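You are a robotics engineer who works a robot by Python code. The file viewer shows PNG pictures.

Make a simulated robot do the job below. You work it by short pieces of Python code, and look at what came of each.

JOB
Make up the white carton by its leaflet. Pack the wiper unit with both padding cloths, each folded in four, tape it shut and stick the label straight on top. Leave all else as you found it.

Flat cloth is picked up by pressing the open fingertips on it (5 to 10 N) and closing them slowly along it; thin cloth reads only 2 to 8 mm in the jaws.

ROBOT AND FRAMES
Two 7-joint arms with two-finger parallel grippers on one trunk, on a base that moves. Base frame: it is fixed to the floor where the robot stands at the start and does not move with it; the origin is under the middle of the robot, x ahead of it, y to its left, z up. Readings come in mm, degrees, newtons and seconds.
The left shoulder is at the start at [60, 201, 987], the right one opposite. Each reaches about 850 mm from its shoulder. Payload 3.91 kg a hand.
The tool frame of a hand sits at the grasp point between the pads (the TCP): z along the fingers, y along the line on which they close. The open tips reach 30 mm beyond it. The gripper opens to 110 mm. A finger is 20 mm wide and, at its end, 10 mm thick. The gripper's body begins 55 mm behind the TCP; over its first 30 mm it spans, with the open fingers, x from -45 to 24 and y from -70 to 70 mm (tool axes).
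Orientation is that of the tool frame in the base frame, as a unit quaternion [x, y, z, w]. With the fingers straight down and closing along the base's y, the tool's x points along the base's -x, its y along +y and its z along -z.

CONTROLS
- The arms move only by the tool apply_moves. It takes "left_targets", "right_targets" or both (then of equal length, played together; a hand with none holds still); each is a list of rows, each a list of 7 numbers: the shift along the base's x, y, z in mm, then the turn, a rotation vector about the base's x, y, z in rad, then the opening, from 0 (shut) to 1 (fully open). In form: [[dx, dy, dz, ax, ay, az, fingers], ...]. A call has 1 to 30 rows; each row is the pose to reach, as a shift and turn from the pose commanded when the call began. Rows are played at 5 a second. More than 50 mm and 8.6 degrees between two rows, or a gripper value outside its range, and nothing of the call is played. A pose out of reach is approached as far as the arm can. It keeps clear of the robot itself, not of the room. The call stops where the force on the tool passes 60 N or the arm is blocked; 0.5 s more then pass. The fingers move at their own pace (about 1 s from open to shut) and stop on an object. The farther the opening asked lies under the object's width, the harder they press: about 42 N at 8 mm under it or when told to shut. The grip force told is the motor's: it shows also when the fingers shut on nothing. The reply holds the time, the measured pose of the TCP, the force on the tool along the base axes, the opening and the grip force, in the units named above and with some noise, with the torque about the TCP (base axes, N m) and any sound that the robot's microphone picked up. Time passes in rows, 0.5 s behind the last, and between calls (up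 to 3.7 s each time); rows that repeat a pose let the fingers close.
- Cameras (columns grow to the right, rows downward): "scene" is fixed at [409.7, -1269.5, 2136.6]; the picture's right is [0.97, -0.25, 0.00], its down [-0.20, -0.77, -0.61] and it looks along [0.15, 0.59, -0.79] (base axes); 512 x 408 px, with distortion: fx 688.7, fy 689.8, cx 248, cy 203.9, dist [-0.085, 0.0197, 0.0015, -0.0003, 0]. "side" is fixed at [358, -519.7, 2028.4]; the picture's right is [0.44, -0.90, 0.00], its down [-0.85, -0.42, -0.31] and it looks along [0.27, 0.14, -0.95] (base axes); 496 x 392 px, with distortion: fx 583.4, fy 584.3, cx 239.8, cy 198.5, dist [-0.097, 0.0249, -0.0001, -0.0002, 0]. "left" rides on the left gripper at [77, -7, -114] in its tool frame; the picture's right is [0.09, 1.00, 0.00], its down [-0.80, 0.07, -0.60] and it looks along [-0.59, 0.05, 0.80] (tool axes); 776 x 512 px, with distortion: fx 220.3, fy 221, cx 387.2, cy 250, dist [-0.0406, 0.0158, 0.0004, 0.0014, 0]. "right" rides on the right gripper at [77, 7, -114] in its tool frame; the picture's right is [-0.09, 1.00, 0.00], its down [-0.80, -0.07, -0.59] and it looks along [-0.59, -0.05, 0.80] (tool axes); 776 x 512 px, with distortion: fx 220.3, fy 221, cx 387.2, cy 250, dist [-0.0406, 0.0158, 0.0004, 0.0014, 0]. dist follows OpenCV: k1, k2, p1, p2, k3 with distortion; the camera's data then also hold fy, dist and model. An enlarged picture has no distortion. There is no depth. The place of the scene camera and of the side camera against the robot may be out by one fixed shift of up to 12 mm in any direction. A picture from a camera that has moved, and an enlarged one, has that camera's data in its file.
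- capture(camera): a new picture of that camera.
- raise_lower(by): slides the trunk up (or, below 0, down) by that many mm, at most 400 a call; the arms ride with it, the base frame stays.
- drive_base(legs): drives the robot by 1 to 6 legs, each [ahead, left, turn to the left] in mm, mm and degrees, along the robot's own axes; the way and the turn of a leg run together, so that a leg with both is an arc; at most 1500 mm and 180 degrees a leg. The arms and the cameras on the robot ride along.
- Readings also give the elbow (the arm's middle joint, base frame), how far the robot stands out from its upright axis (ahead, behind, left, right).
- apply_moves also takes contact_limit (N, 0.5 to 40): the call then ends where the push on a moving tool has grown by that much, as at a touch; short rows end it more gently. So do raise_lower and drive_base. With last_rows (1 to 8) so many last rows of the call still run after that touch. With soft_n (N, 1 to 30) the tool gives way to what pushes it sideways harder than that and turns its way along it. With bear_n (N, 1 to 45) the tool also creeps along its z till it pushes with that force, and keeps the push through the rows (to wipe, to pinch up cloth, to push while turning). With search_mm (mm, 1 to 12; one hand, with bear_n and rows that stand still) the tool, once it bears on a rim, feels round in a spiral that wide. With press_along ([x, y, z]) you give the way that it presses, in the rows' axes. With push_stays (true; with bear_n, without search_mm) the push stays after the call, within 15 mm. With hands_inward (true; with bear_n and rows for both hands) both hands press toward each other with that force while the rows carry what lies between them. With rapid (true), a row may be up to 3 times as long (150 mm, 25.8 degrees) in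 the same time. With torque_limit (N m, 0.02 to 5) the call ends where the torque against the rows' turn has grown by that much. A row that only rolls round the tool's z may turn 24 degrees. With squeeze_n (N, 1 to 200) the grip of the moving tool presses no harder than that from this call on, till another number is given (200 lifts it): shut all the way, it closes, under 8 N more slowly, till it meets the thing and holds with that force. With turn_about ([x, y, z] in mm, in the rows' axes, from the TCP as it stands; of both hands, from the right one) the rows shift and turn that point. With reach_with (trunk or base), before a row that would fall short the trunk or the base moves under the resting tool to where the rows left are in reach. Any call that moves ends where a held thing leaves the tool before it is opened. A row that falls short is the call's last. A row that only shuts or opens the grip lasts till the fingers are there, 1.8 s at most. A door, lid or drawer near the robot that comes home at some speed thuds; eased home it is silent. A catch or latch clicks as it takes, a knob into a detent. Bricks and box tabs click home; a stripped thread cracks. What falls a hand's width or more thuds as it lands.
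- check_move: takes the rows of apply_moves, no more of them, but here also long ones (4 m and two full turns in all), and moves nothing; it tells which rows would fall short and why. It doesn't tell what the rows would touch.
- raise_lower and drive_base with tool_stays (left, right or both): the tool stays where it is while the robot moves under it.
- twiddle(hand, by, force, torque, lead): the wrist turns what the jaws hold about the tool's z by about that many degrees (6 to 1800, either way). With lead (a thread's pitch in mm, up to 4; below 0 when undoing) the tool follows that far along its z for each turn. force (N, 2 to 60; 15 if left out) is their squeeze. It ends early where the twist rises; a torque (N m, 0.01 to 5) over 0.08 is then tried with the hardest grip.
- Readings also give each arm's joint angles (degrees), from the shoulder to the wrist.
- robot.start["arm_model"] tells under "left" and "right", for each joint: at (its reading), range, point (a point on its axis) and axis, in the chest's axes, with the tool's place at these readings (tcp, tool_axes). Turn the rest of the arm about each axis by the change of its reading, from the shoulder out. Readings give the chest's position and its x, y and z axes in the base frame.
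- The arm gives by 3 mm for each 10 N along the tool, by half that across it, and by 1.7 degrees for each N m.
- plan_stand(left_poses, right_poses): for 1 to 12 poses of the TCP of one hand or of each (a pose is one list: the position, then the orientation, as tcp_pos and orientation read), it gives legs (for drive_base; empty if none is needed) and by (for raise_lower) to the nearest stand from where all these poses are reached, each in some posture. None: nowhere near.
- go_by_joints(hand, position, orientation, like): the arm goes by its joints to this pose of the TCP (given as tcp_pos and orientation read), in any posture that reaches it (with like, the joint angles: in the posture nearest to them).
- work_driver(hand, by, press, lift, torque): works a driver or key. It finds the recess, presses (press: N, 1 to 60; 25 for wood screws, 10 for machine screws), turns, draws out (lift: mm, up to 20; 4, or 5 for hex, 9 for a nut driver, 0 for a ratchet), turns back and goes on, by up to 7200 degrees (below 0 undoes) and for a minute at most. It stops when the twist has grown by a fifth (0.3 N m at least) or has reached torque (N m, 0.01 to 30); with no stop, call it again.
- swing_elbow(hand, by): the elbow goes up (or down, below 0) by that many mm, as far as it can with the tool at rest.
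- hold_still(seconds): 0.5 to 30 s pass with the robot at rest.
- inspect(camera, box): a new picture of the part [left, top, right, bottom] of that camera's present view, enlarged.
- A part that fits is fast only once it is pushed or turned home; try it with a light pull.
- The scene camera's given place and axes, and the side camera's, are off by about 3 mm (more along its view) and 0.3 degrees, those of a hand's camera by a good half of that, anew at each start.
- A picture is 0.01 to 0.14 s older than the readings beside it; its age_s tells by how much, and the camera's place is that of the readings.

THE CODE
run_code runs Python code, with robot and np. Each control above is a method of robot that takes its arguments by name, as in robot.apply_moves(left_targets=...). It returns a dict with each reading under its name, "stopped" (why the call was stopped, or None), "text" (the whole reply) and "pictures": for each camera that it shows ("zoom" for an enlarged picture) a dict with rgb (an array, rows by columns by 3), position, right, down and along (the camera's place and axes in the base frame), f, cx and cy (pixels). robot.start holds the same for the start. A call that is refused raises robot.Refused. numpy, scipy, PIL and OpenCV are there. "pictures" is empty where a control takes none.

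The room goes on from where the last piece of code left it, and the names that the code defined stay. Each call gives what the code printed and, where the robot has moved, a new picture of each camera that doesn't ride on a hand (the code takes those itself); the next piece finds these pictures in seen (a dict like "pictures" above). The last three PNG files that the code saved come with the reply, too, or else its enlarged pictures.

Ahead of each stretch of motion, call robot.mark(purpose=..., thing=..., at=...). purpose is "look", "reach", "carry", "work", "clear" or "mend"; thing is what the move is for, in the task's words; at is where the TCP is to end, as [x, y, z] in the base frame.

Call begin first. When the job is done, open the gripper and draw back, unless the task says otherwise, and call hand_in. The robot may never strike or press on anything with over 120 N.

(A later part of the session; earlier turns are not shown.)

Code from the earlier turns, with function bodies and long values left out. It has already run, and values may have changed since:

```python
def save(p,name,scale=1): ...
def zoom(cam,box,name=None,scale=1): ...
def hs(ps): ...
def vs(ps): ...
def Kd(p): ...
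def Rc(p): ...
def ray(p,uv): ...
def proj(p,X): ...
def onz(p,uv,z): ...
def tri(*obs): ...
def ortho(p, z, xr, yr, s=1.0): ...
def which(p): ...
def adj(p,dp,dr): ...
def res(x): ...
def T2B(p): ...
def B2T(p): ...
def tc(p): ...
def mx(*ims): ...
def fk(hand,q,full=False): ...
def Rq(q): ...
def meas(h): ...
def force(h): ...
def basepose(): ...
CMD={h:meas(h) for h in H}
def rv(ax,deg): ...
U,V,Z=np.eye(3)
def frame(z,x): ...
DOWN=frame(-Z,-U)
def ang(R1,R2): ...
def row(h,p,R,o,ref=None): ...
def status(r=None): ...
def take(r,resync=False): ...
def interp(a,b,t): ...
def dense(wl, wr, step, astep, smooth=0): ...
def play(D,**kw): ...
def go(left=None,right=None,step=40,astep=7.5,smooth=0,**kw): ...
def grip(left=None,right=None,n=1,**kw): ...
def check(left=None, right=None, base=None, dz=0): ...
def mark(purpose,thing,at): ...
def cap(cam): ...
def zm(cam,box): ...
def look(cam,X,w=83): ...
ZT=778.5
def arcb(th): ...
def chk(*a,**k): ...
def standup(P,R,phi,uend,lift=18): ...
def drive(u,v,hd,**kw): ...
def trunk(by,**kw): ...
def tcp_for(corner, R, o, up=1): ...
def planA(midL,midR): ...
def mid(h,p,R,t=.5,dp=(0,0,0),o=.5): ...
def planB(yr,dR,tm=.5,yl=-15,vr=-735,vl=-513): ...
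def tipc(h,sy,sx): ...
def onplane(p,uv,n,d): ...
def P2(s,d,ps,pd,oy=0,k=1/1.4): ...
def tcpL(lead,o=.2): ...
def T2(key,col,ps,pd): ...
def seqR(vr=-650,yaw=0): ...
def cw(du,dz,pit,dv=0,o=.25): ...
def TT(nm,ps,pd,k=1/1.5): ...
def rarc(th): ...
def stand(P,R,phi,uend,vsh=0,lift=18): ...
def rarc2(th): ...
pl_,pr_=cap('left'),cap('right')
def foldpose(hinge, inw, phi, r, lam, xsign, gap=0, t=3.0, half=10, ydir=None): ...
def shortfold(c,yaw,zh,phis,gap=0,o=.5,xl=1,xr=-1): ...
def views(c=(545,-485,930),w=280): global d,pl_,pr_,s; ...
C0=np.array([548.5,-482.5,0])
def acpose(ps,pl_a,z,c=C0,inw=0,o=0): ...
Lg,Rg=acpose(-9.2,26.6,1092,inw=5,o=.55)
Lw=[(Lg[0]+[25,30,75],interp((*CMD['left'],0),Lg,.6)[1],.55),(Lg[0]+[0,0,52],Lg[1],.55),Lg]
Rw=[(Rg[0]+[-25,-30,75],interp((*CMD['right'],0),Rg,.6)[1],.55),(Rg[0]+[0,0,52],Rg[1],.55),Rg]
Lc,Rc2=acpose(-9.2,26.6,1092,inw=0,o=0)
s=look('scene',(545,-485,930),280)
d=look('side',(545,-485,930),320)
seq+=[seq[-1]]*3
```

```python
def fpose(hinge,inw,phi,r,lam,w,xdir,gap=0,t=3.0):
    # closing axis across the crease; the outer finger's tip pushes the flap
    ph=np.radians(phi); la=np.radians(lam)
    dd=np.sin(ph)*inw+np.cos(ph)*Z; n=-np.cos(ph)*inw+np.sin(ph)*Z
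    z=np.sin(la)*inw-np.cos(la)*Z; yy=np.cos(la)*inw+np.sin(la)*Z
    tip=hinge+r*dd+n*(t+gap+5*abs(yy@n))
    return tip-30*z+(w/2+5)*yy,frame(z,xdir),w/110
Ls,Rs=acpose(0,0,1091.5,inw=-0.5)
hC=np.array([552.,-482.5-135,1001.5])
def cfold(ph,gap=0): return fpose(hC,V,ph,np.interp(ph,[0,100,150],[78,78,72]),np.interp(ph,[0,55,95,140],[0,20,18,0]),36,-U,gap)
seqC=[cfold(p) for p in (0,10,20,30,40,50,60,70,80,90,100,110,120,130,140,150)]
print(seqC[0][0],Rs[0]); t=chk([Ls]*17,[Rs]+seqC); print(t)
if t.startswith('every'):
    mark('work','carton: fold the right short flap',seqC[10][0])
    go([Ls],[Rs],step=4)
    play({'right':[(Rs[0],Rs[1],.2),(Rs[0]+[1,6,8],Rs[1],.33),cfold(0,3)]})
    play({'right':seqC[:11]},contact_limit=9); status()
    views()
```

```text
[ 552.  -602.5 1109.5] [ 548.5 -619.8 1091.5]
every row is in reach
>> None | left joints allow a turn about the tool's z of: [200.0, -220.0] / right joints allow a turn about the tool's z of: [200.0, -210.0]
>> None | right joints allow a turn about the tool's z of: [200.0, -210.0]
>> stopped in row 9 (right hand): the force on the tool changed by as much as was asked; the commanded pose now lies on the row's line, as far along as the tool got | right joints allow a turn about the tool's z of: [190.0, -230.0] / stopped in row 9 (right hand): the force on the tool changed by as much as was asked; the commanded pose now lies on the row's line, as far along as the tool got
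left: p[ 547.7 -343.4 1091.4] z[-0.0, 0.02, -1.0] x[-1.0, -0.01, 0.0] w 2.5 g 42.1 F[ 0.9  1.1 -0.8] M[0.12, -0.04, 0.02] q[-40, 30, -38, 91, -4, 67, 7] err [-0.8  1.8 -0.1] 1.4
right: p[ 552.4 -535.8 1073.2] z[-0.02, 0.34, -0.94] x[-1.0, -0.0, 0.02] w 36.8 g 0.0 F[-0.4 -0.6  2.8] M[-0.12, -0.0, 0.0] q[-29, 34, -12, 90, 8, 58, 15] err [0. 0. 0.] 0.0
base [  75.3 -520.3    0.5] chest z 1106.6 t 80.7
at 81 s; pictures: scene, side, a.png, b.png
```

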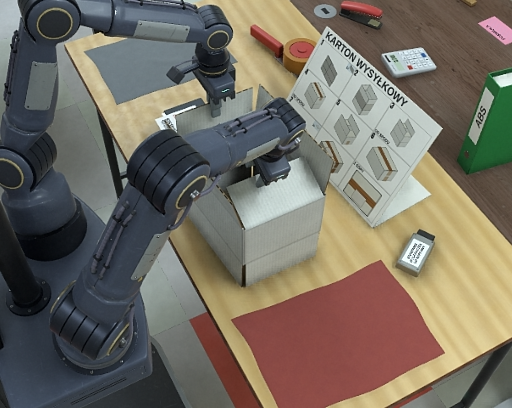

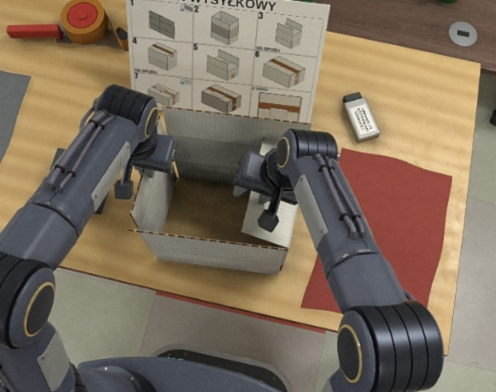

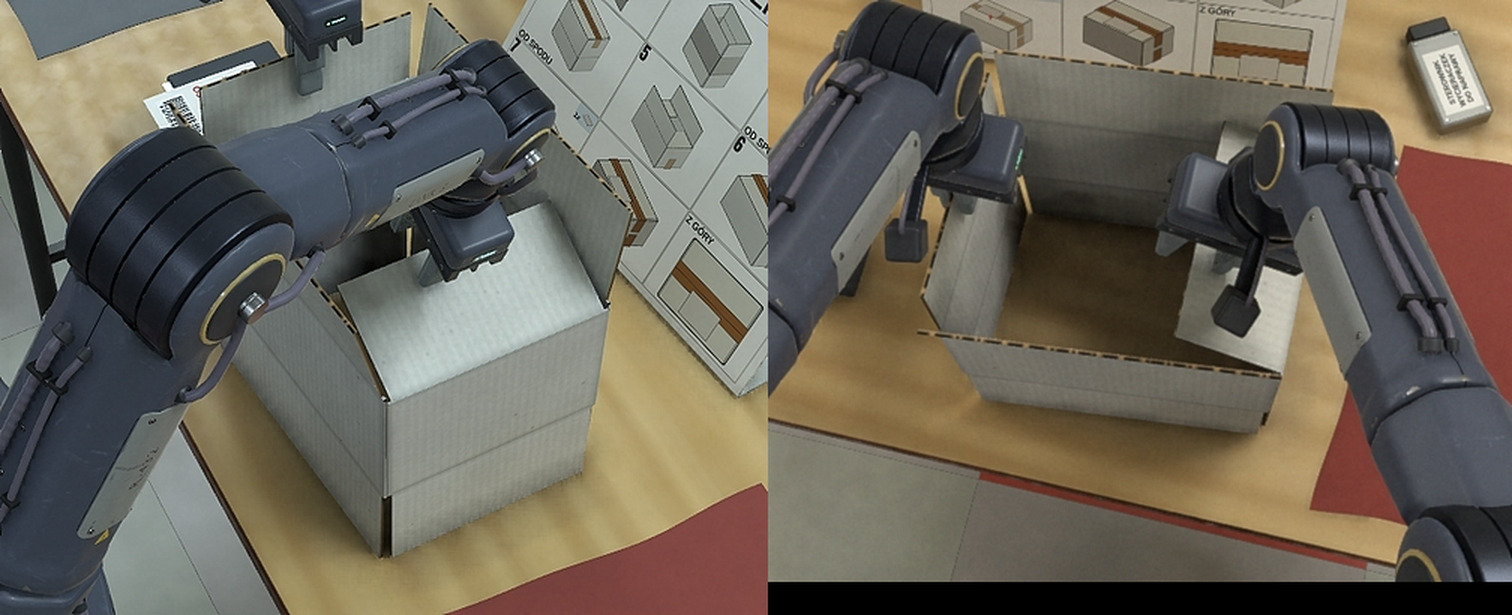

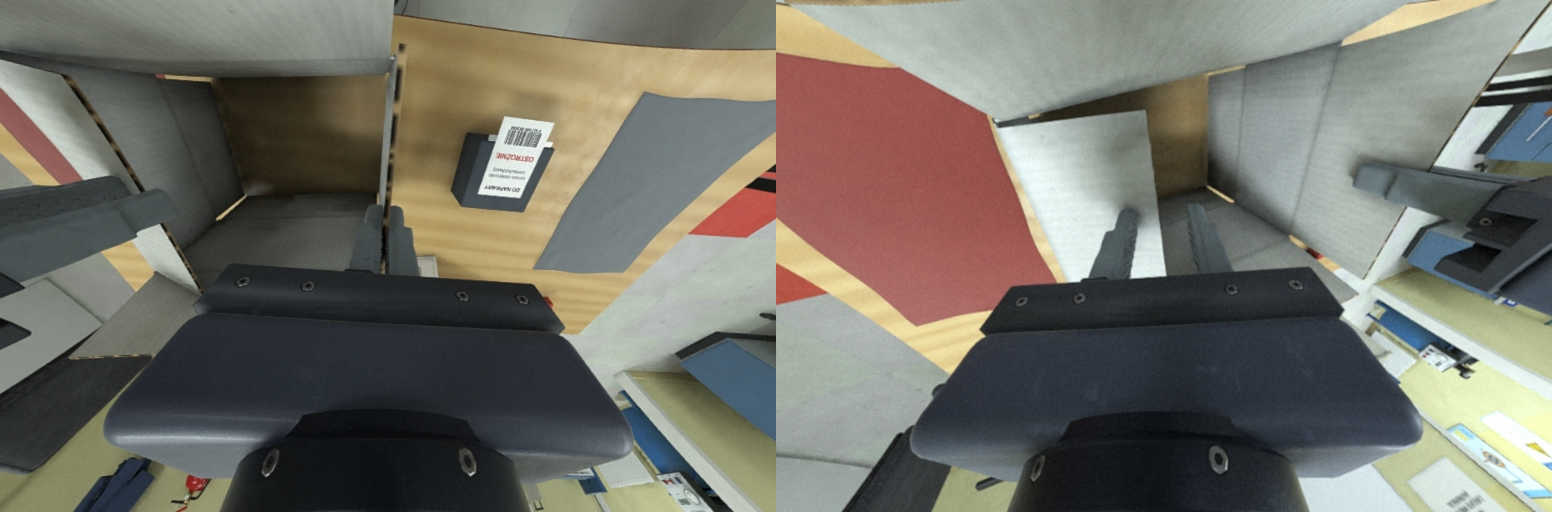

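```python
E4=onz(s,np.array((387,402))/1.5,1004); E3=onz(s,np.array((608,304))/1.5,1004); print('E4',E4,'E3',E3)
b1=onz(d,(984/1.5-512,402/1.5),ZT); b2=onz(d,(1259/1.5-512,433/1.5),ZT); print('near bottom',b1,b2)
t1=onz(d,(919/1.5-512,332/1.5),1098); t2=onz(d,(1280/1.5-512,377/1.5),1098); print('d top',t1,t2)
t3=onz(d,(997/1.5-512,53/1.5),1092); t4=onz(d,(1333/1.5-512,90/1.5),1092); print('b top',t3,t4)
def yawl(a,b): return np.degrees(np.arctan2(b[0]-a[0],a[1]-b[1]))
def yaws(a,b): return np.degrees(np.arctan2(b[1]-a[1],b[0]-a[0]))
print('long',yawl(b1,b2),yawl(t1,t2),yawl(t3,t4),'short',yaws(E4,E3))
print('c tip',TT('c near tip',(338,286),(1175,337)),TT('c far tip',(546,201),(1226,121)))
print('bottom scene',onz(s,np.array((384,557))/1.5,ZT),onz(s,np.array((582,472))/1.5,ZT+4),onz(s,np.array((392,555))/1.5,ZT+4))
```

```text
E4 [ 480.1 -615.3 1004. ] E3 [ 672.7 -612.3 1004. ]
near bottom [ 446.2 -351.7  778.5] [ 475.7 -613.8  778.5]
d top [ 430.6 -351.9 1098. ] [ 456.4 -612.7 1098. ]
b top [ 661.3 -346.7 1092. ] [ 688.8 -607.7 1092. ]
long 6.425843449189262 5.643211777618755 6.0045857925817 short 0.9137871247327333
c near tip [ 482.7 -530.1 1044.5] [0.8, 0.8]
c far tip [ 663.9 -530.1 1046.1] [1.1, 1.1]
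c tip [ 482.7 -530.1 1044.5] [ 663.9 -530.1 1046.1]
bottom scene [ 478.1 -612.2  778.5] [ 666.2 -618.5  782.5] [ 483.8 -615.7  782.5]
at 81 s; pictures: none, as the robot has not moved
```

```python
pL,RL=CMD['left']; pR,RR=CMD['right']; print(np.degrees(np.arctan2(-RL[1,0],-RL[0,0])))
mark('work','carton: square it',pL)
go([(np.array([548,-345.2,1091.3]),rv(Z,6.2)@DOWN,0)],[(pR+[-7,0,0],rv(Z,6)@RR,.33)],astep=2); status()
views()
```

```text
-0.0
>> None | left joints allow a turn about the tool's z of: [200.0, -210.0] / right joints allow a turn about the tool's z of: [200.0, -230.0]
left: p[ 547.  -342.8 1091.4] z[-0.0, 0.02, -1.0] x[-0.99, -0.11, 0.0] w 2.5 g 42.3 F[-0.7  2.7 -0.2] M[0.32, 0.04, -0.14] q[-41, 30, -40, 91, -3, 67, 12] err [-1.   2.4  0.1] 1.3
right: p[ 545.6 -536.4 1072.9] z[-0.06, 0.33, -0.94] x[-0.99, -0.11, 0.02] w 36.8 g 1.1 F[ 1.3 -1.9  1.9] M[-0.12, -0.03, 0.01] q[-28, 34, -11, 89, 8, 61, 10] err [ 0.2 -0.6 -0.3] 0.4
base [  75.3 -520.4    0.5] chest z 1106.7 t 81.9
at 82 s; pictures: scene, side, a.png, b.png
```

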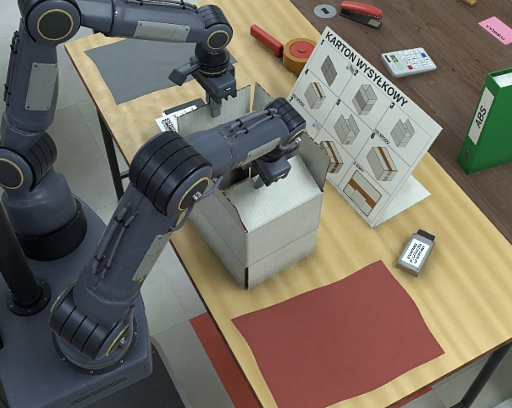

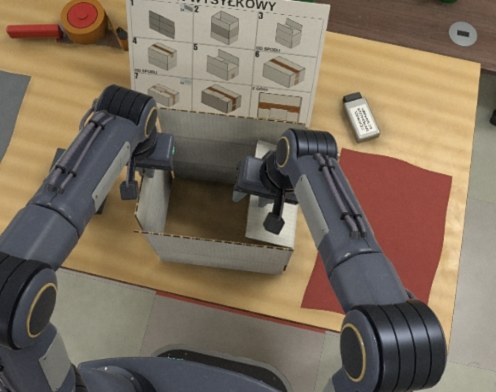

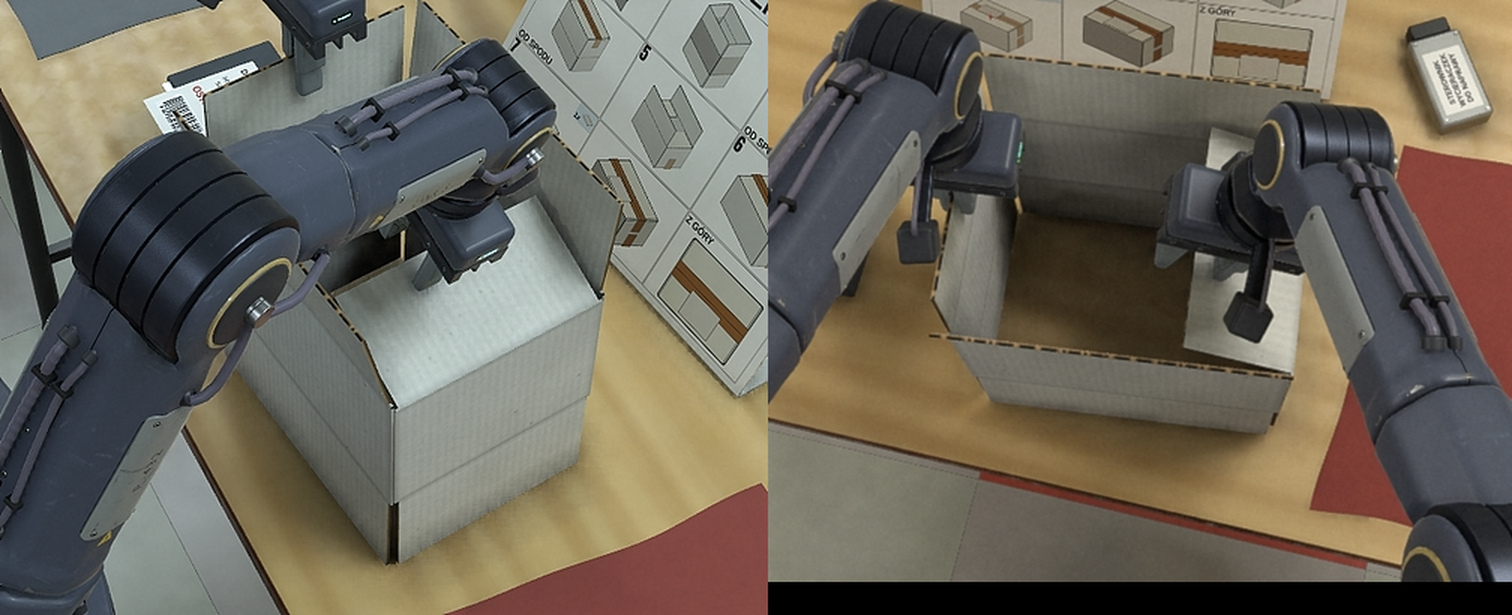

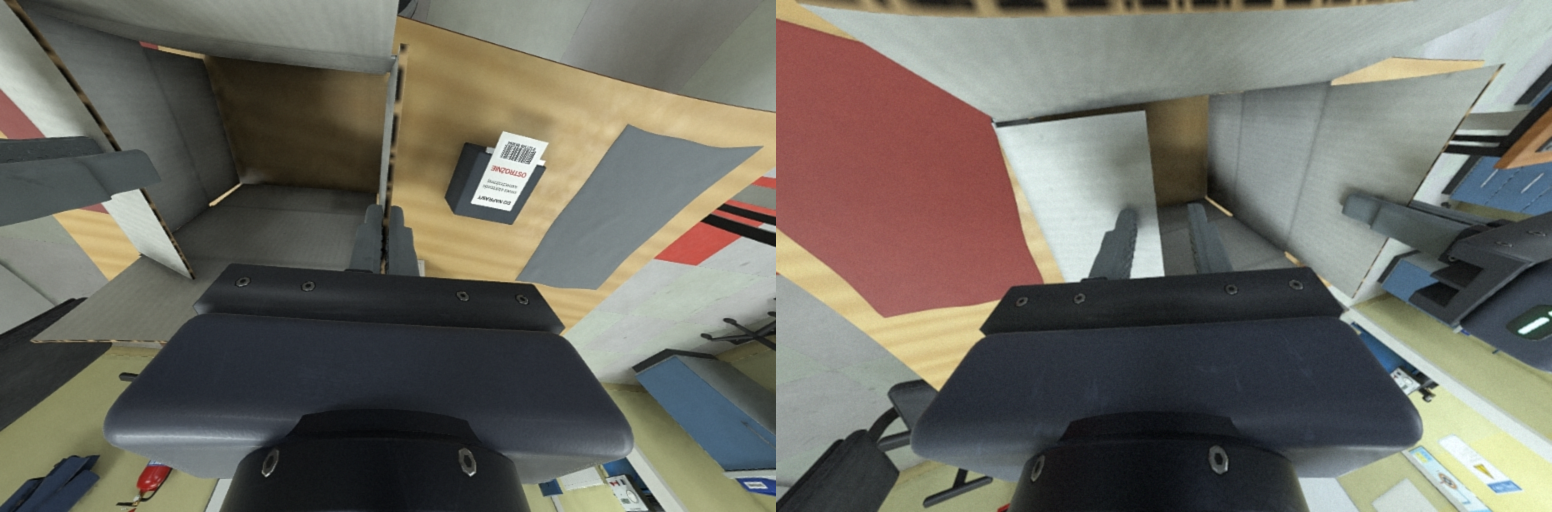

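```python
E4=onz(s,np.array((394,407))/1.5,1004); E3=onz(s,np.array((601,297))/1.5,1004); print('E4',E4,'E3',E3)
b1=onz(d,(992/1.5-512,402/1.5),ZT); b2=onz(d,(1267/1.5-512,434/1.5),ZT); print('near bottom',b1,b2)
t1=onz(d,(929/1.5-512,336/1.5),1098); t2=onz(d,(1293/1.5-512,378/1.5),1098); print('d top',t1,t2)
t3=onz(d,(990/1.5-512,56/1.5),1092); t4=onz(d,(1320/1.5-512,93/1.5),1092); print('b top',t3,t4)
print('long',yawl(b1,b2),yawl(t1,t2),yawl(t3,t4),'short',yaws(E4,E3))
n_=TT('c near tip',(334,292),(1184,346));f_=TT('c far tip',(535,195),(1211,127)); print(yaws(n_,f_))
```

```text
E4 [ 482.6 -621.7 1004. ] E3 [ 671.5 -603.9 1004. ]
near bottom [ 447.9 -359.2  778.5] [ 476.5 -621.4  778.5]
d top [ 429.4 -359.8 1098. ] [ 457.7 -621.9 1098. ]
b top [ 657.6 -342.  1092. ] [ 684.  -598.4 1092. ]
long 6.217653476415283 6.180274085380606 5.887574138502391 short 5.383803279681527
c near tip [ 475.5 -538.7 1051.1] [0.6, 0.6]
c far tip [ 658.9 -519.4 1043.7] [0.5, 0.5]
5.989986876484329
at 82 s; pictures: none, as the robot has not moved
```

```python
QB=rv(Z,6); eu,ev=QB@U,QB@V
hC0=np.array([576.8,-610.5,1001.5])
pR,RR=CMD['right']; tipn=pR+30*RR[:,2]-23*RR[:,1]*np.sign(RR[:,1]@ev)
rel=tipn-hC0; lat=rel@eu; print('lat',lat,'r',np.hypot(rel@ev,rel[2]),'phi',np.degrees(np.arctan2(rel@ev,rel[2])))
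hC=hC0+lat*eu
def cfold(ph,gap=0,r0=78):
    p,R,o=fpose(hC,ev,ph,np.interp(ph,[0,100,150],[r0,r0,r0-4]),np.interp(ph,[0,55,95,140],[0,20,18,0]),36,-eu,gap)
    tip=p+30*R[:,2]-23*R[:,1]*np.sign(R[:,1]@ev); Q=rv(ev,np.interp(ph,[62,105],[0,15]))
    return Q@(p-tip)+tip+np.interp(ph,[62,105],[0,2.5])*Z,Q@R,o
print(cfold(62)[0],pR,cfold(130)[0],cfold(130)[1])
seqC=[cfold(p) for p in range(68,141,8)]; t=chk(None,seqC); print(t)
if t.startswith('every'):
    mark('work','carton: fold the right short flap',seqC[-1][0])
    play({'right':seqC},contact_limit=7); status(); views()
    pR,RR=meas('right'); tipn=pR+30*RR[:,2]-23*RR[:,1]*np.sign(RR[:,1]@ev); rel=tipn-hC0; print('phi',np.degrees(np.arctan2(rel@ev,rel[2])))
```

```text
lat -24.123158102943446 r 75.11545674838946 phi 61.63846920553828
[ 544.6 -534.8 1077.4] [ 545.4 -535.8 1073.2] [ 552.3 -529.7  990.8] [[-1.  -0.1 -0.3]
 [-0.1  1.   0. ]
 [ 0.3  0.1 -1. ]]
every row is in reach
>> None | right joints allow a turn about the tool's z of: [190.0, -220.0]
left: p[ 547.  -343.6 1091.5] z[-0.0, 0.02, -1.0] x[-0.99, -0.11, 0.0] w 2.5 g 41.9 F[ 0.5 -0.6 -0.6] M[0.09, 0.11, -0.05] q[-41, 30, -39, 91, -3, 67, 12] err [-1.   1.6  0.2] 0.9
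right: p[ 552.2 -535.4  980.1] z[-0.26, -0.03, -0.97] x[-0.96, -0.1, 0.26] w 36.6 g 0.0 F[-0.2  0.8  3.8] M[-0.03, -0.07, 0.0] q[-32, 54, -16, 77, -1, 72, 18] err [-0.4  1.   0. ] 0.2
base [  75.3 -520.4    0.5] chest z 1106.7 t 86.4
phi 132.84720138485326
at 86 s; pictures: scene, side, a.png, b.png
```

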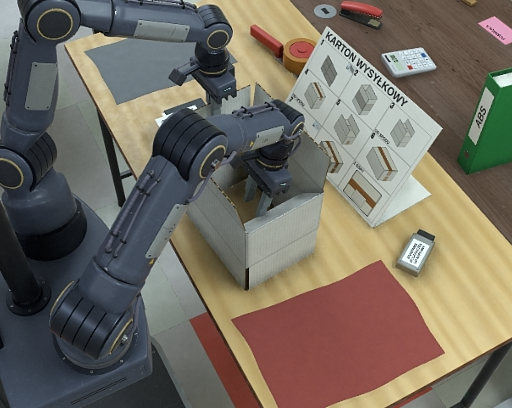

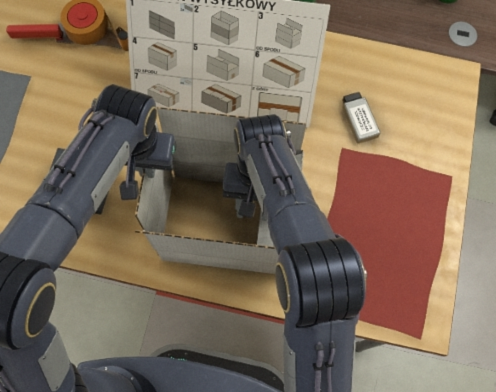

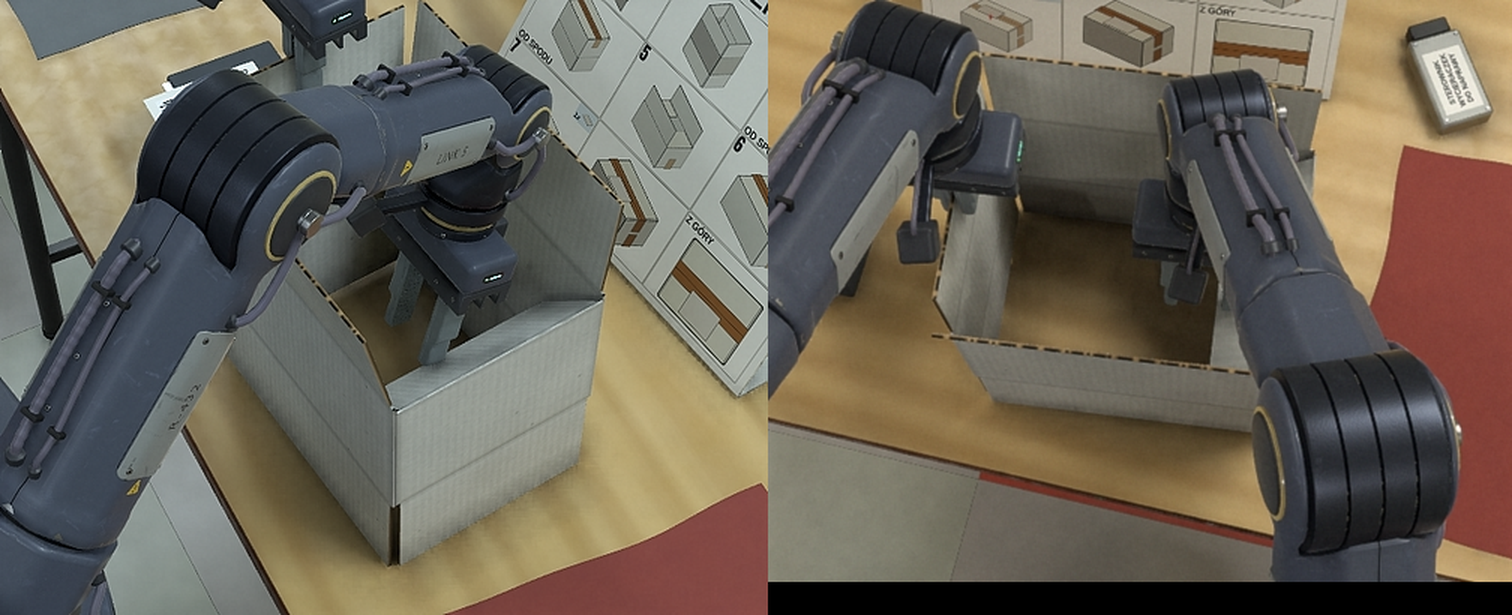

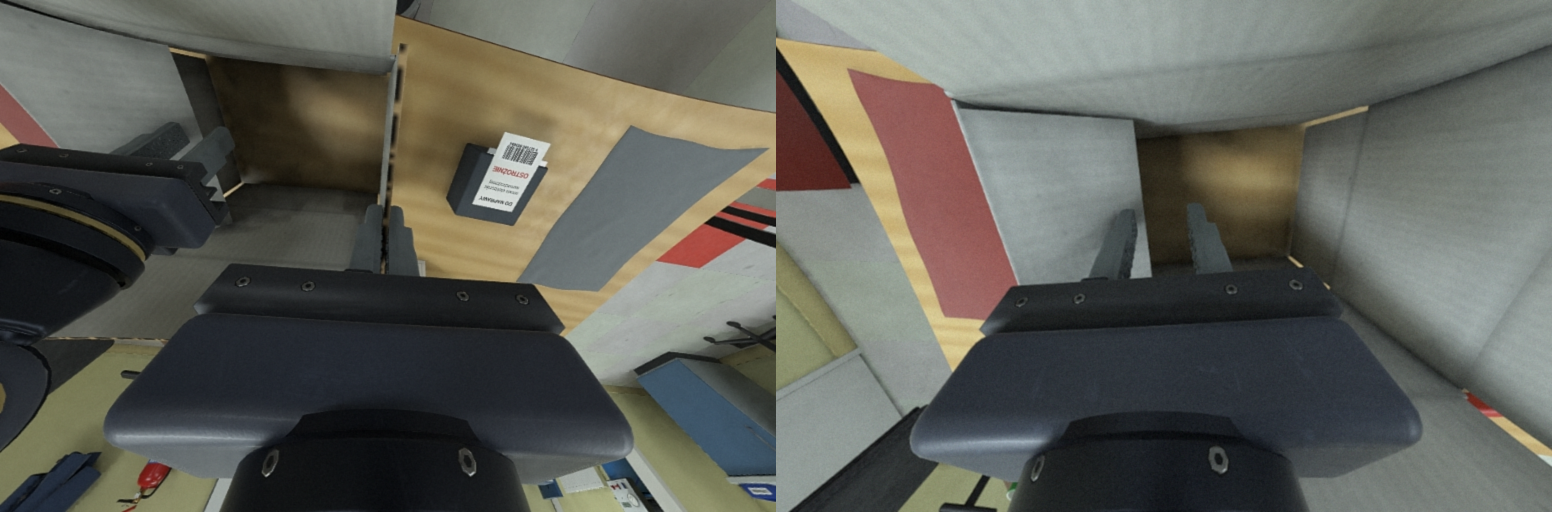

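```python
seqC=[cfold(p) for p in (130,118,106,94,82,70,60)]
mark('clear','carton: right short flap',seqC[-1][0])
play({'right':seqC}); status(); views()
```

```text
>> None | right joints allow a turn about the tool's z of: [200.0, -230.0]
left: p[ 547.1 -343.7 1091.4] z[-0.0, 0.02, -1.0] x[-0.99, -0.11, 0.0] w 2.5 g 41.9 F[-0.5 -0.3  0.3] M[0.12, 0.03, -0.04] q[-41, 30, -39, 91, -3, 67, 12] err [-0.9  1.5  0.1] 1.0
right: p[ 544.8 -536.1 1079.1] z[-0.04, 0.34, -0.94] x[-0.99, -0.11, 0.0] w 36.8 g 0.0 F[ 0.2  0.3 -0.1] M[-0.01, 0.01, 0.02] q[-28, 33, -10, 90, 7, 60, 11] err [ 0.1  0.2 -0.8] 0.4
base [  75.3 -520.4    0.5] chest z 1106.7 t 88.3
at 88 s; pictures: scene, side, a.png, b.png
```

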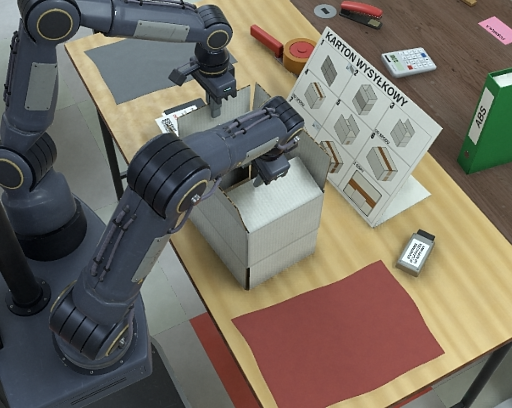

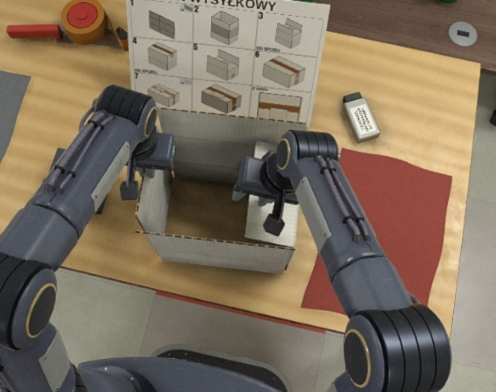

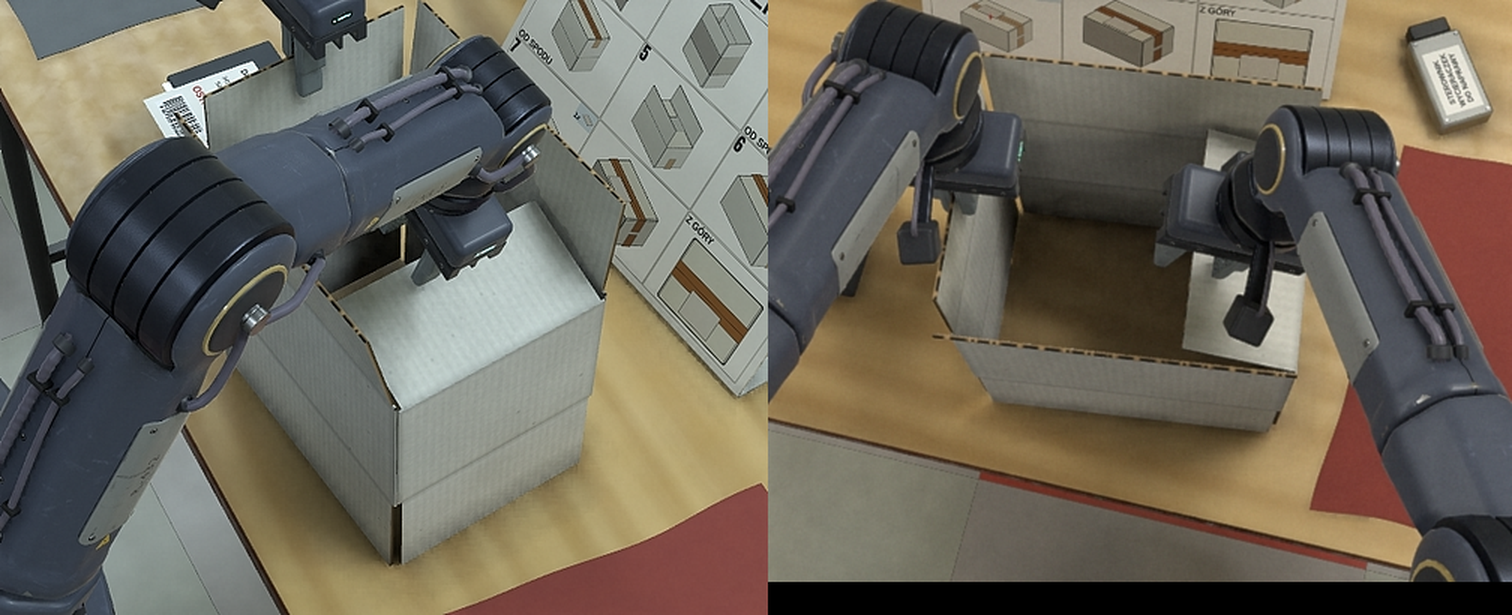

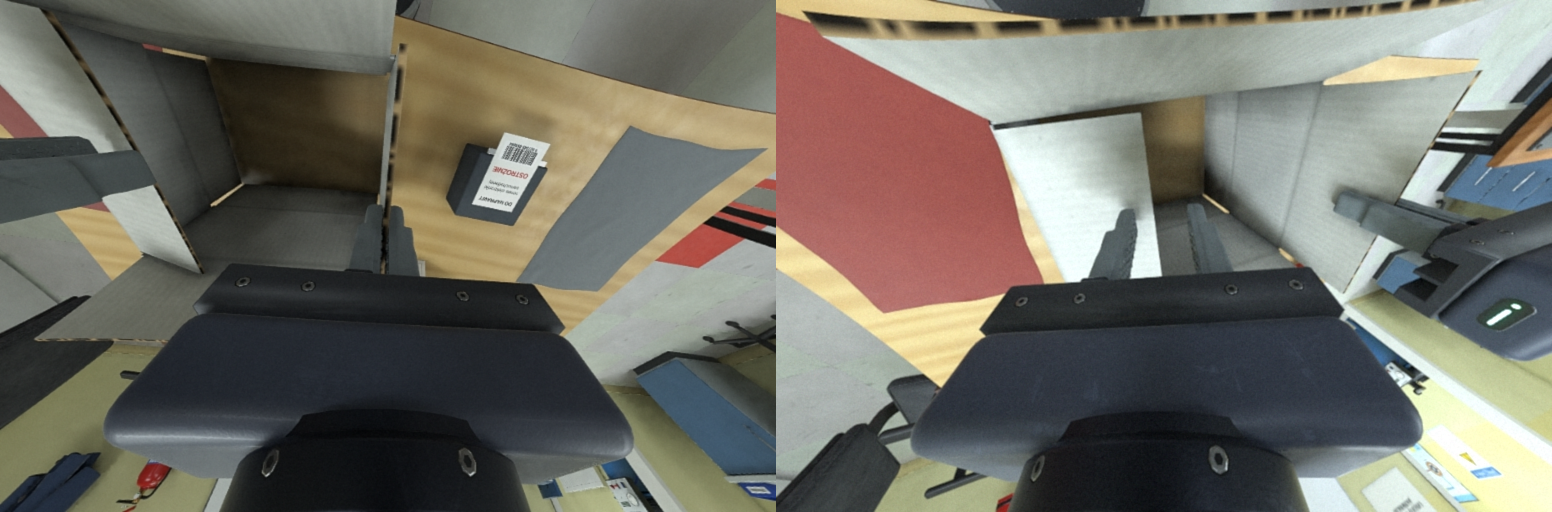

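```python
bR=TT('b top right',(621,203),(1320,92)); bL=TT('b top left',(417,1),(986,56))
E4=onz(s,np.array((397,407))/1.5,1004); E3=onz(s,np.array((603,297))/1.5,1004); print(E4,E3,yaws(E4,E3),yawl(bL,bR))
n_=TT('c near tip',(339,301),(1183,347));f_=TT('c far tip',(535,202),(1208,130))
class Box: pass
B=Box()
def setbox(c,yaw,zw):
    B.c=np.array([c[0],c[1],0.]); B.yaw=yaw; B.eu=rv(Z,yaw)@U; B.ev=rv(Z,yaw)@V; B.zl=zw; B.zs=zw-4
def bp(a,b,z): return B.c+a*B.eu+b*B.ev+z*Z
cc=((E4+E3)/2+np.array([547.1,-343.7+1.5,0]))/2
setbox(cc,6.1,1005.5); print(B.c)
rel=bR-bp(95,-132,B.zl); print('b',rel@B.eu,rel@B.ev,rel[2])
def sidegrip(sgn,phi,tilt=20,r=62,depth=40,back=0,cam=1,end=-1):
    # pinch on a long flap's end; sgn=+1 far flap, -1 near flap; end=-1 right end, +1 left end
    inw=-sgn*B.eu; ph=np.radians(phi); dd=np.sin(ph)*inw+np.cos(ph)*Z; n=-np.cos(ph)*inw+np.sin(ph)*Z
    z=-end*B.ev*np.cos(np.radians(tilt))-dd*np.sin(np.radians(tilt))
    tip=bp(sgn*95,end*(132-depth),B.zl)+r*dd+1.5*n
    return tip-(30+back)*z,frame(z,cam*dd)
pR,RR=CMD['right']
for cam in(1,-1):
    g0=sidegrip(1,-8,back=62,cam=cam); g1=sidegrip(1,-8,cam=cam)
    w=[(pR+[10,-50,25],interp((pR,RR,0),(*g0,0),.25)[1],.3),(g0[0]+[-35,-5,15],interp((pR,RR,0),(*g0,0),.8)[1],.3),(*g0,.3),(*g1,.3)]+[(*sidegrip(1,p,cam=cam),0) for p in(0,20,40,60)]
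    print(cam,g0[0],g1[0],chk(None,w)[:300])
```

```text
b top right [ 681.3 -598.2 1101.4] [0.9, 0.9]
b top left [ 650.1 -342.5 1105.3] [0.7, 0.7]
[ 484.6 -622.7 1004. ] [ 672.9 -604.6 1004. ] 5.493980116421218 6.956967762631042
c near tip [ 479.  -537.5 1036.5] [1.4, 1.4]
c far tip [ 661.1 -516.8 1031.7] [0.6, 0.6]
[ 562.9 -477.9    0. ]
b 9.932496317292534 -0.1424047256807186 95.90393968716148
1 [ 690.8 -643.7 1097.8] [ 681.6 -586.1 1076.8] every row is in reach
-1 [ 690.8 -643.7 1097.8] [ 681.6 -586.1 1076.8] every row is in reach
at 88 s; pictures: scene, side
```

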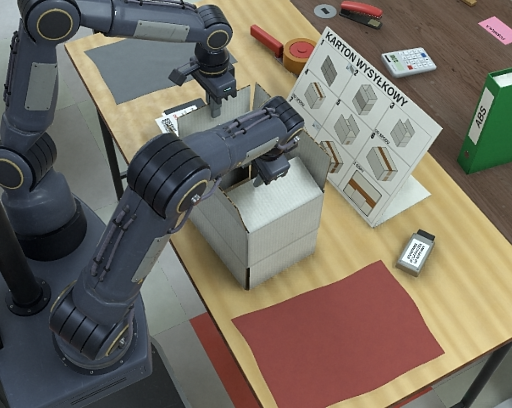

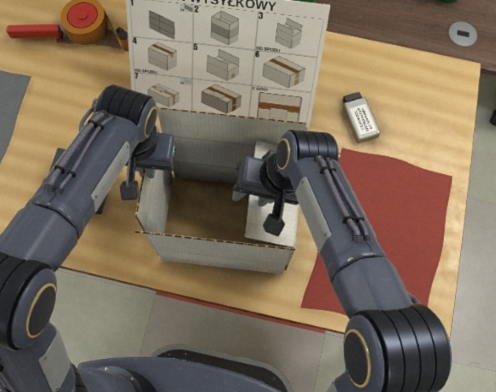

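```python
g0=sidegrip(1,-5,back=62); g1=sidegrip(1,-5)
w=[(pR+[10,-55,28],interp((pR,RR,0),(*g0,0),.25)[1],.3),(g0[0]+[-35,-10,15],interp((pR,RR,0),(*g0,0),.8)[1],.3),(*g0,.3)]
mark('reach','carton: far long bottom flap',g1[0])
D=dense(None,w,35,7.5,smooth=1); D['right']+=[(*sidegrip(1,-5,back=b_),.3) for b_ in(40,18,0)]+[(*g1,0)]*2
play(D,squeeze_n=40); status(); views()
```

```text
>> None | right joints allow a turn about the tool's z of: [100.0, -280.0]
left: p[ 547.  -344.1 1091.4] z[-0.0, 0.02, -1.0] x[-0.99, -0.11, 0.0] w 2.5 g 42.4 F[-0.2  0.1 -0.9] M[0.09, 0.06, -0.06] q[-41, 30, -39, 91, -3, 67, 12] err [-1.   1.1  0.1] 0.9
right: p[ 677.8 -586.7 1076.5] z[-0.13, 0.93, -0.34] x[0.04, 0.35, 0.94] w 2.8 g 42.2 F[1.2 0.3 0.2] M[-0.03, -0.02, 0.17] q[-1, 57, -11, 58, 57, 88, 68] err [-0.1 -0.2 -0.9] 0.3
base [  75.3 -520.4    0.5] chest z 1106.9 t 92.9
at 93 s; pictures: scene, side, a.png, b.png
```

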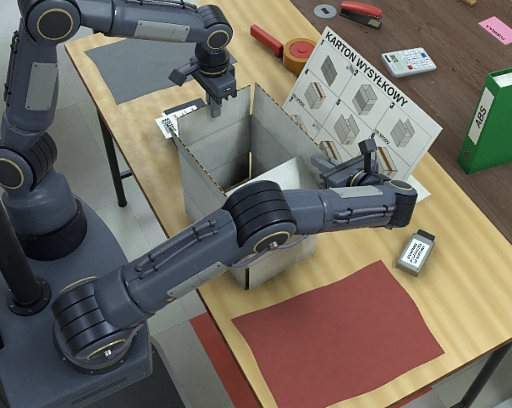

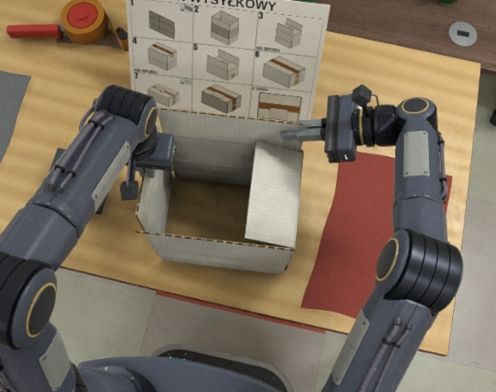

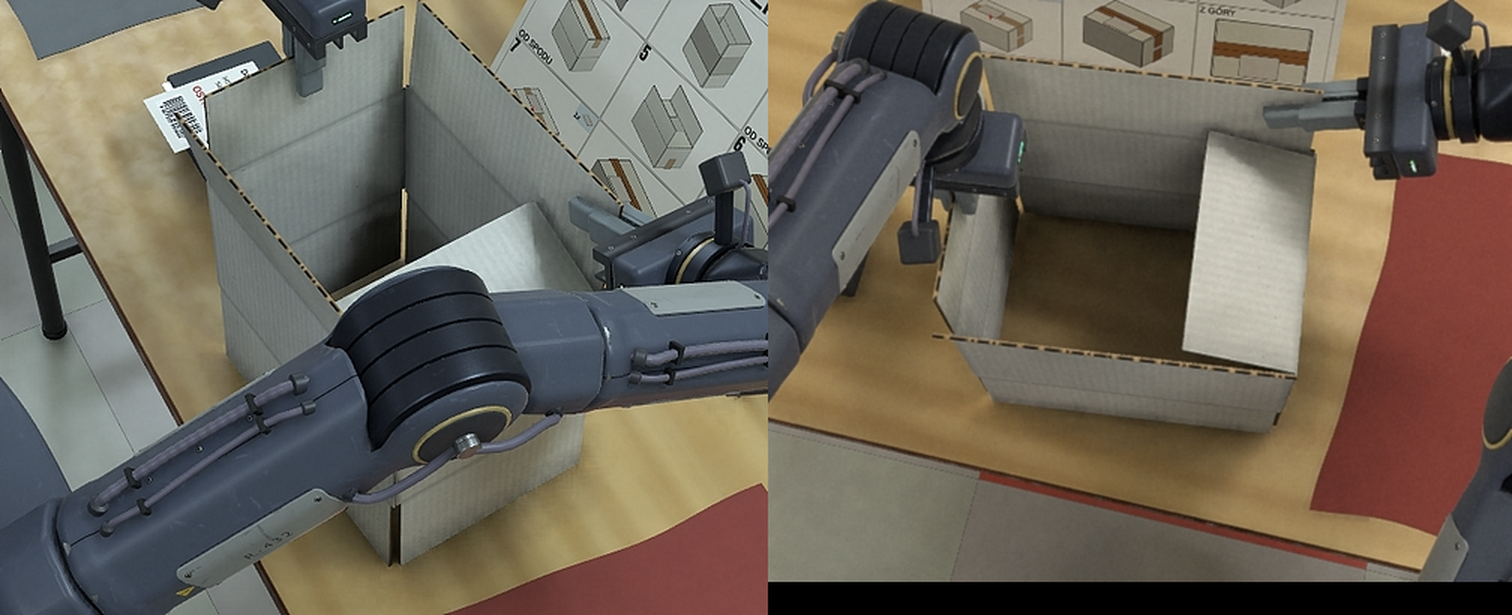

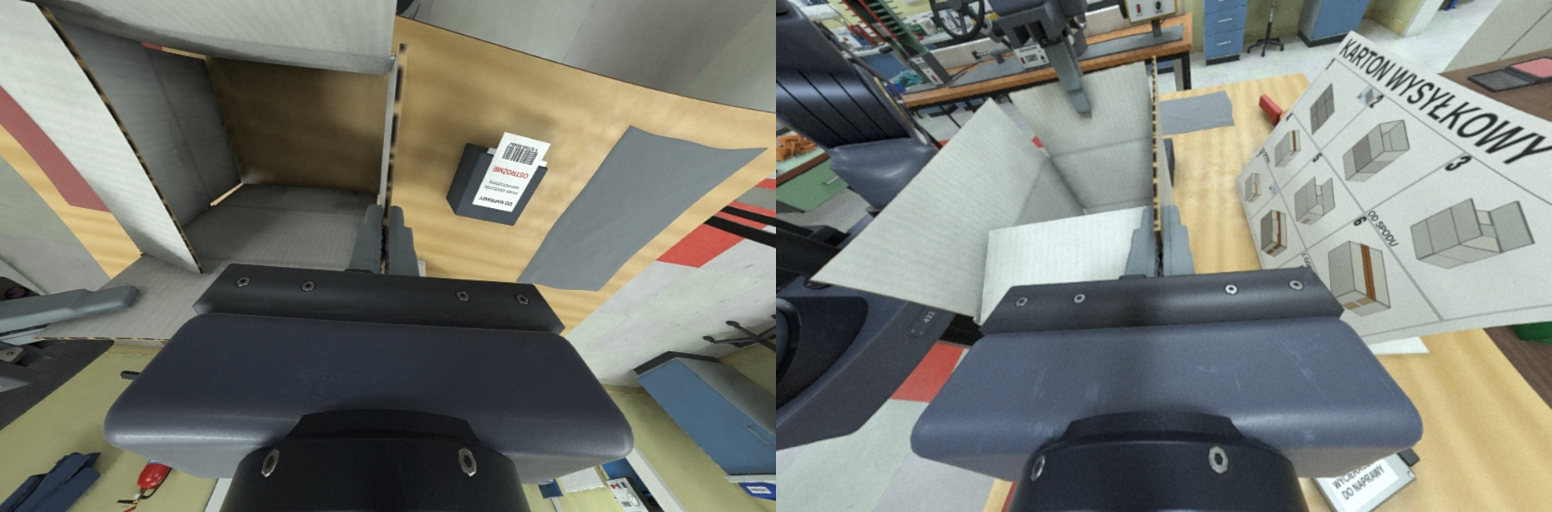

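```python
def afold(ph,gap=0,lat=8,r=78,end=1):
    w=np.interp(ph,[0,15,50],[36,44,110]); inw=-end*B.ev
    p,R,o=fpose(bp(lat,end*135,B.zs),inw,ph,r,np.interp(ph,[0,25,55],[0,8,0]),w,-B.eu,gap)
    tip=p+30*R[:,2]; Q=rv(B.ev,-np.interp(ph,[30,80],[0,10]))
    return Q@(p-tip)+tip+np.interp(ph,[30,80],[0,1.7])*Z,Q@R,o
pL,RL=CMD['left']
seqA=[afold(p) for p in (0,8,16,24,32,40,48,55)]; rest=[afold(p) for p in(63,71,79,86,93)]
print(pL,seqA[0][0],rest[-1][0],rest[-1][1]); t=chk(seqA+rest,None); print(t)
if t.startswith('every'):
    mark('work','carton: fold the left short flap',rest[-1][0])
    play({'left':[(pL,RL,.2),(pL+[4,-6,8],RL,.33),afold(0,3)]})
    play({'left':seqA},contact_limit=9); status(); views()
```

```text
[ 548.  -345.2 1091.3] [ 558.1 -357.8 1109.5] [ 566.  -480.7 1031.9] [[-1.  -0.1  0.2]
 [-0.1  1.   0. ]
 [-0.2 -0.  -1. ]]
every row is in reach
>> None | left joints allow a turn about the tool's z of: [200.0, -210.0]
>> None | left joints allow a turn about the tool's z of: [220.0, -190.0]
left: p[ 565.9 -461.  1081.8] z[0.08, 0.04, -1.0] x[-0.99, -0.11, -0.09] w 109.9 g 0.4 F[1.1 4.7 2.2] M[0.19, -0.06, -0.05] q[-50, 40, -36, 86, -1, 63, 26] err [-0.9  2.   0. ] 1.6
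right: p[ 677.3 -588.5 1076.4] z[-0.14, 0.93, -0.34] x[0.04, 0.35, 0.94] w 2.8 g 41.8 F[-0.3 -3.9  0.2] M[-0.02, 0.1, 0.64] q[0, 57, -11, 57, 57, 89, 69] err [-0.6 -2.  -1. ] 0.8
base [  75.3 -520.4    0.5] chest z 1106.9 t 99.5
at 99 s; pictures: scene, side, a.png, b.png
```

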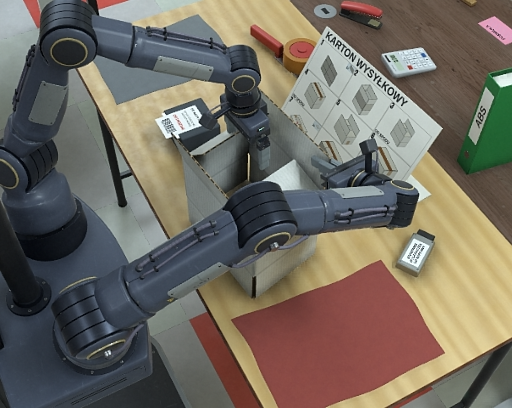

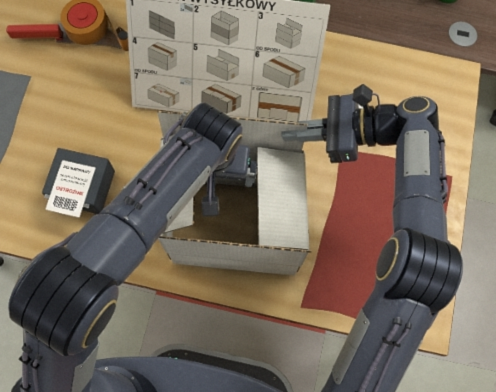

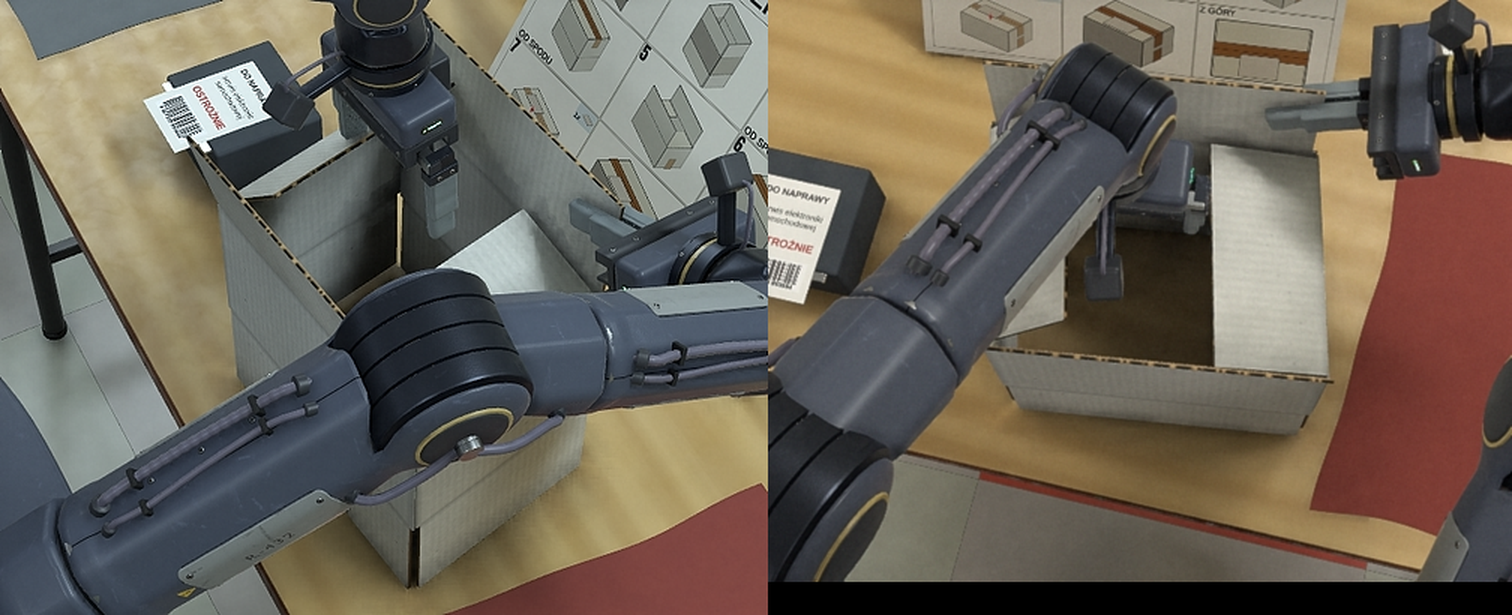

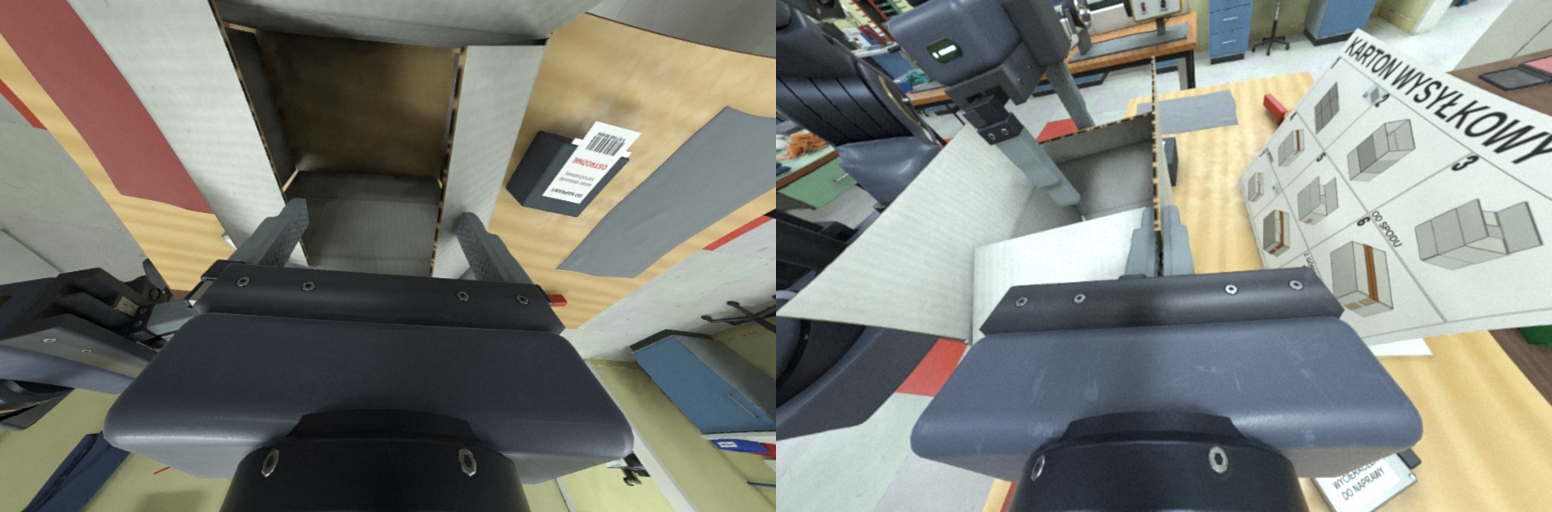

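```python
def sd(px,z): return onz(d,(px[0]/1.5-512,px[1]/1.5),z)
def sc(px,z): return onz(s,(px[0]/1.5,px[1]/1.5),z)
def inb(X): r=np.array(X)-B.c; return np.array([r@B.eu,r@B.ev,X[2]])
print('E4 bottom',inb(sc((413,587),ZT)),inb(sd((1297,435),ZT)),'E1 bottom',inb(sd((1020,408),ZT)))
print('c hinge',inb(sd((1315,156),1004)),inb(sd((1327,372),1004)),'c tip',inb(sd((1213,145),1035)),inb(sd((1215,367),1035)))
print('a tip near',inb(TT('a near',(271,198),(1064,320))),'far',inb(onz(pr_,(1152-776,113),1062)))
print('d top',inb(sd((1333,381),1098)),inb(sd((988,350),1098)))
pL,RL=meas('left'); print('fingers',inb(pL+30*RL[:,2]+60*RL[:,1]),inb(pL+30*RL[:,2]-60*RL[:,1]))
```

```text
E4 bottom [ -94.5 -161.6  778.5] [ -98.8 -161.8  778.5] E1 bottom [-104.3  102.9  778.5]
c hinge [  92.2 -139.2 1004. ] [ -89.6 -164.3 1004. ] c tip [  78.8  -54.5 1035. ] [-103.5  -76.1 1035. ]
a near [ 469.5 -447.5 1068.1] [0.6, 0.6]
a tip near [ -89.7   40.2 1068.1] far [  88.7   83.7 1062. ]
d top [-118.7 -160.5 1098. ] [-125.5   87.7 1098. ]
fingers [   6.9   77.3 1053.6] [   7.8  -42.6 1050.3]
at 99 s; pictures: none, as the robot has not moved
```

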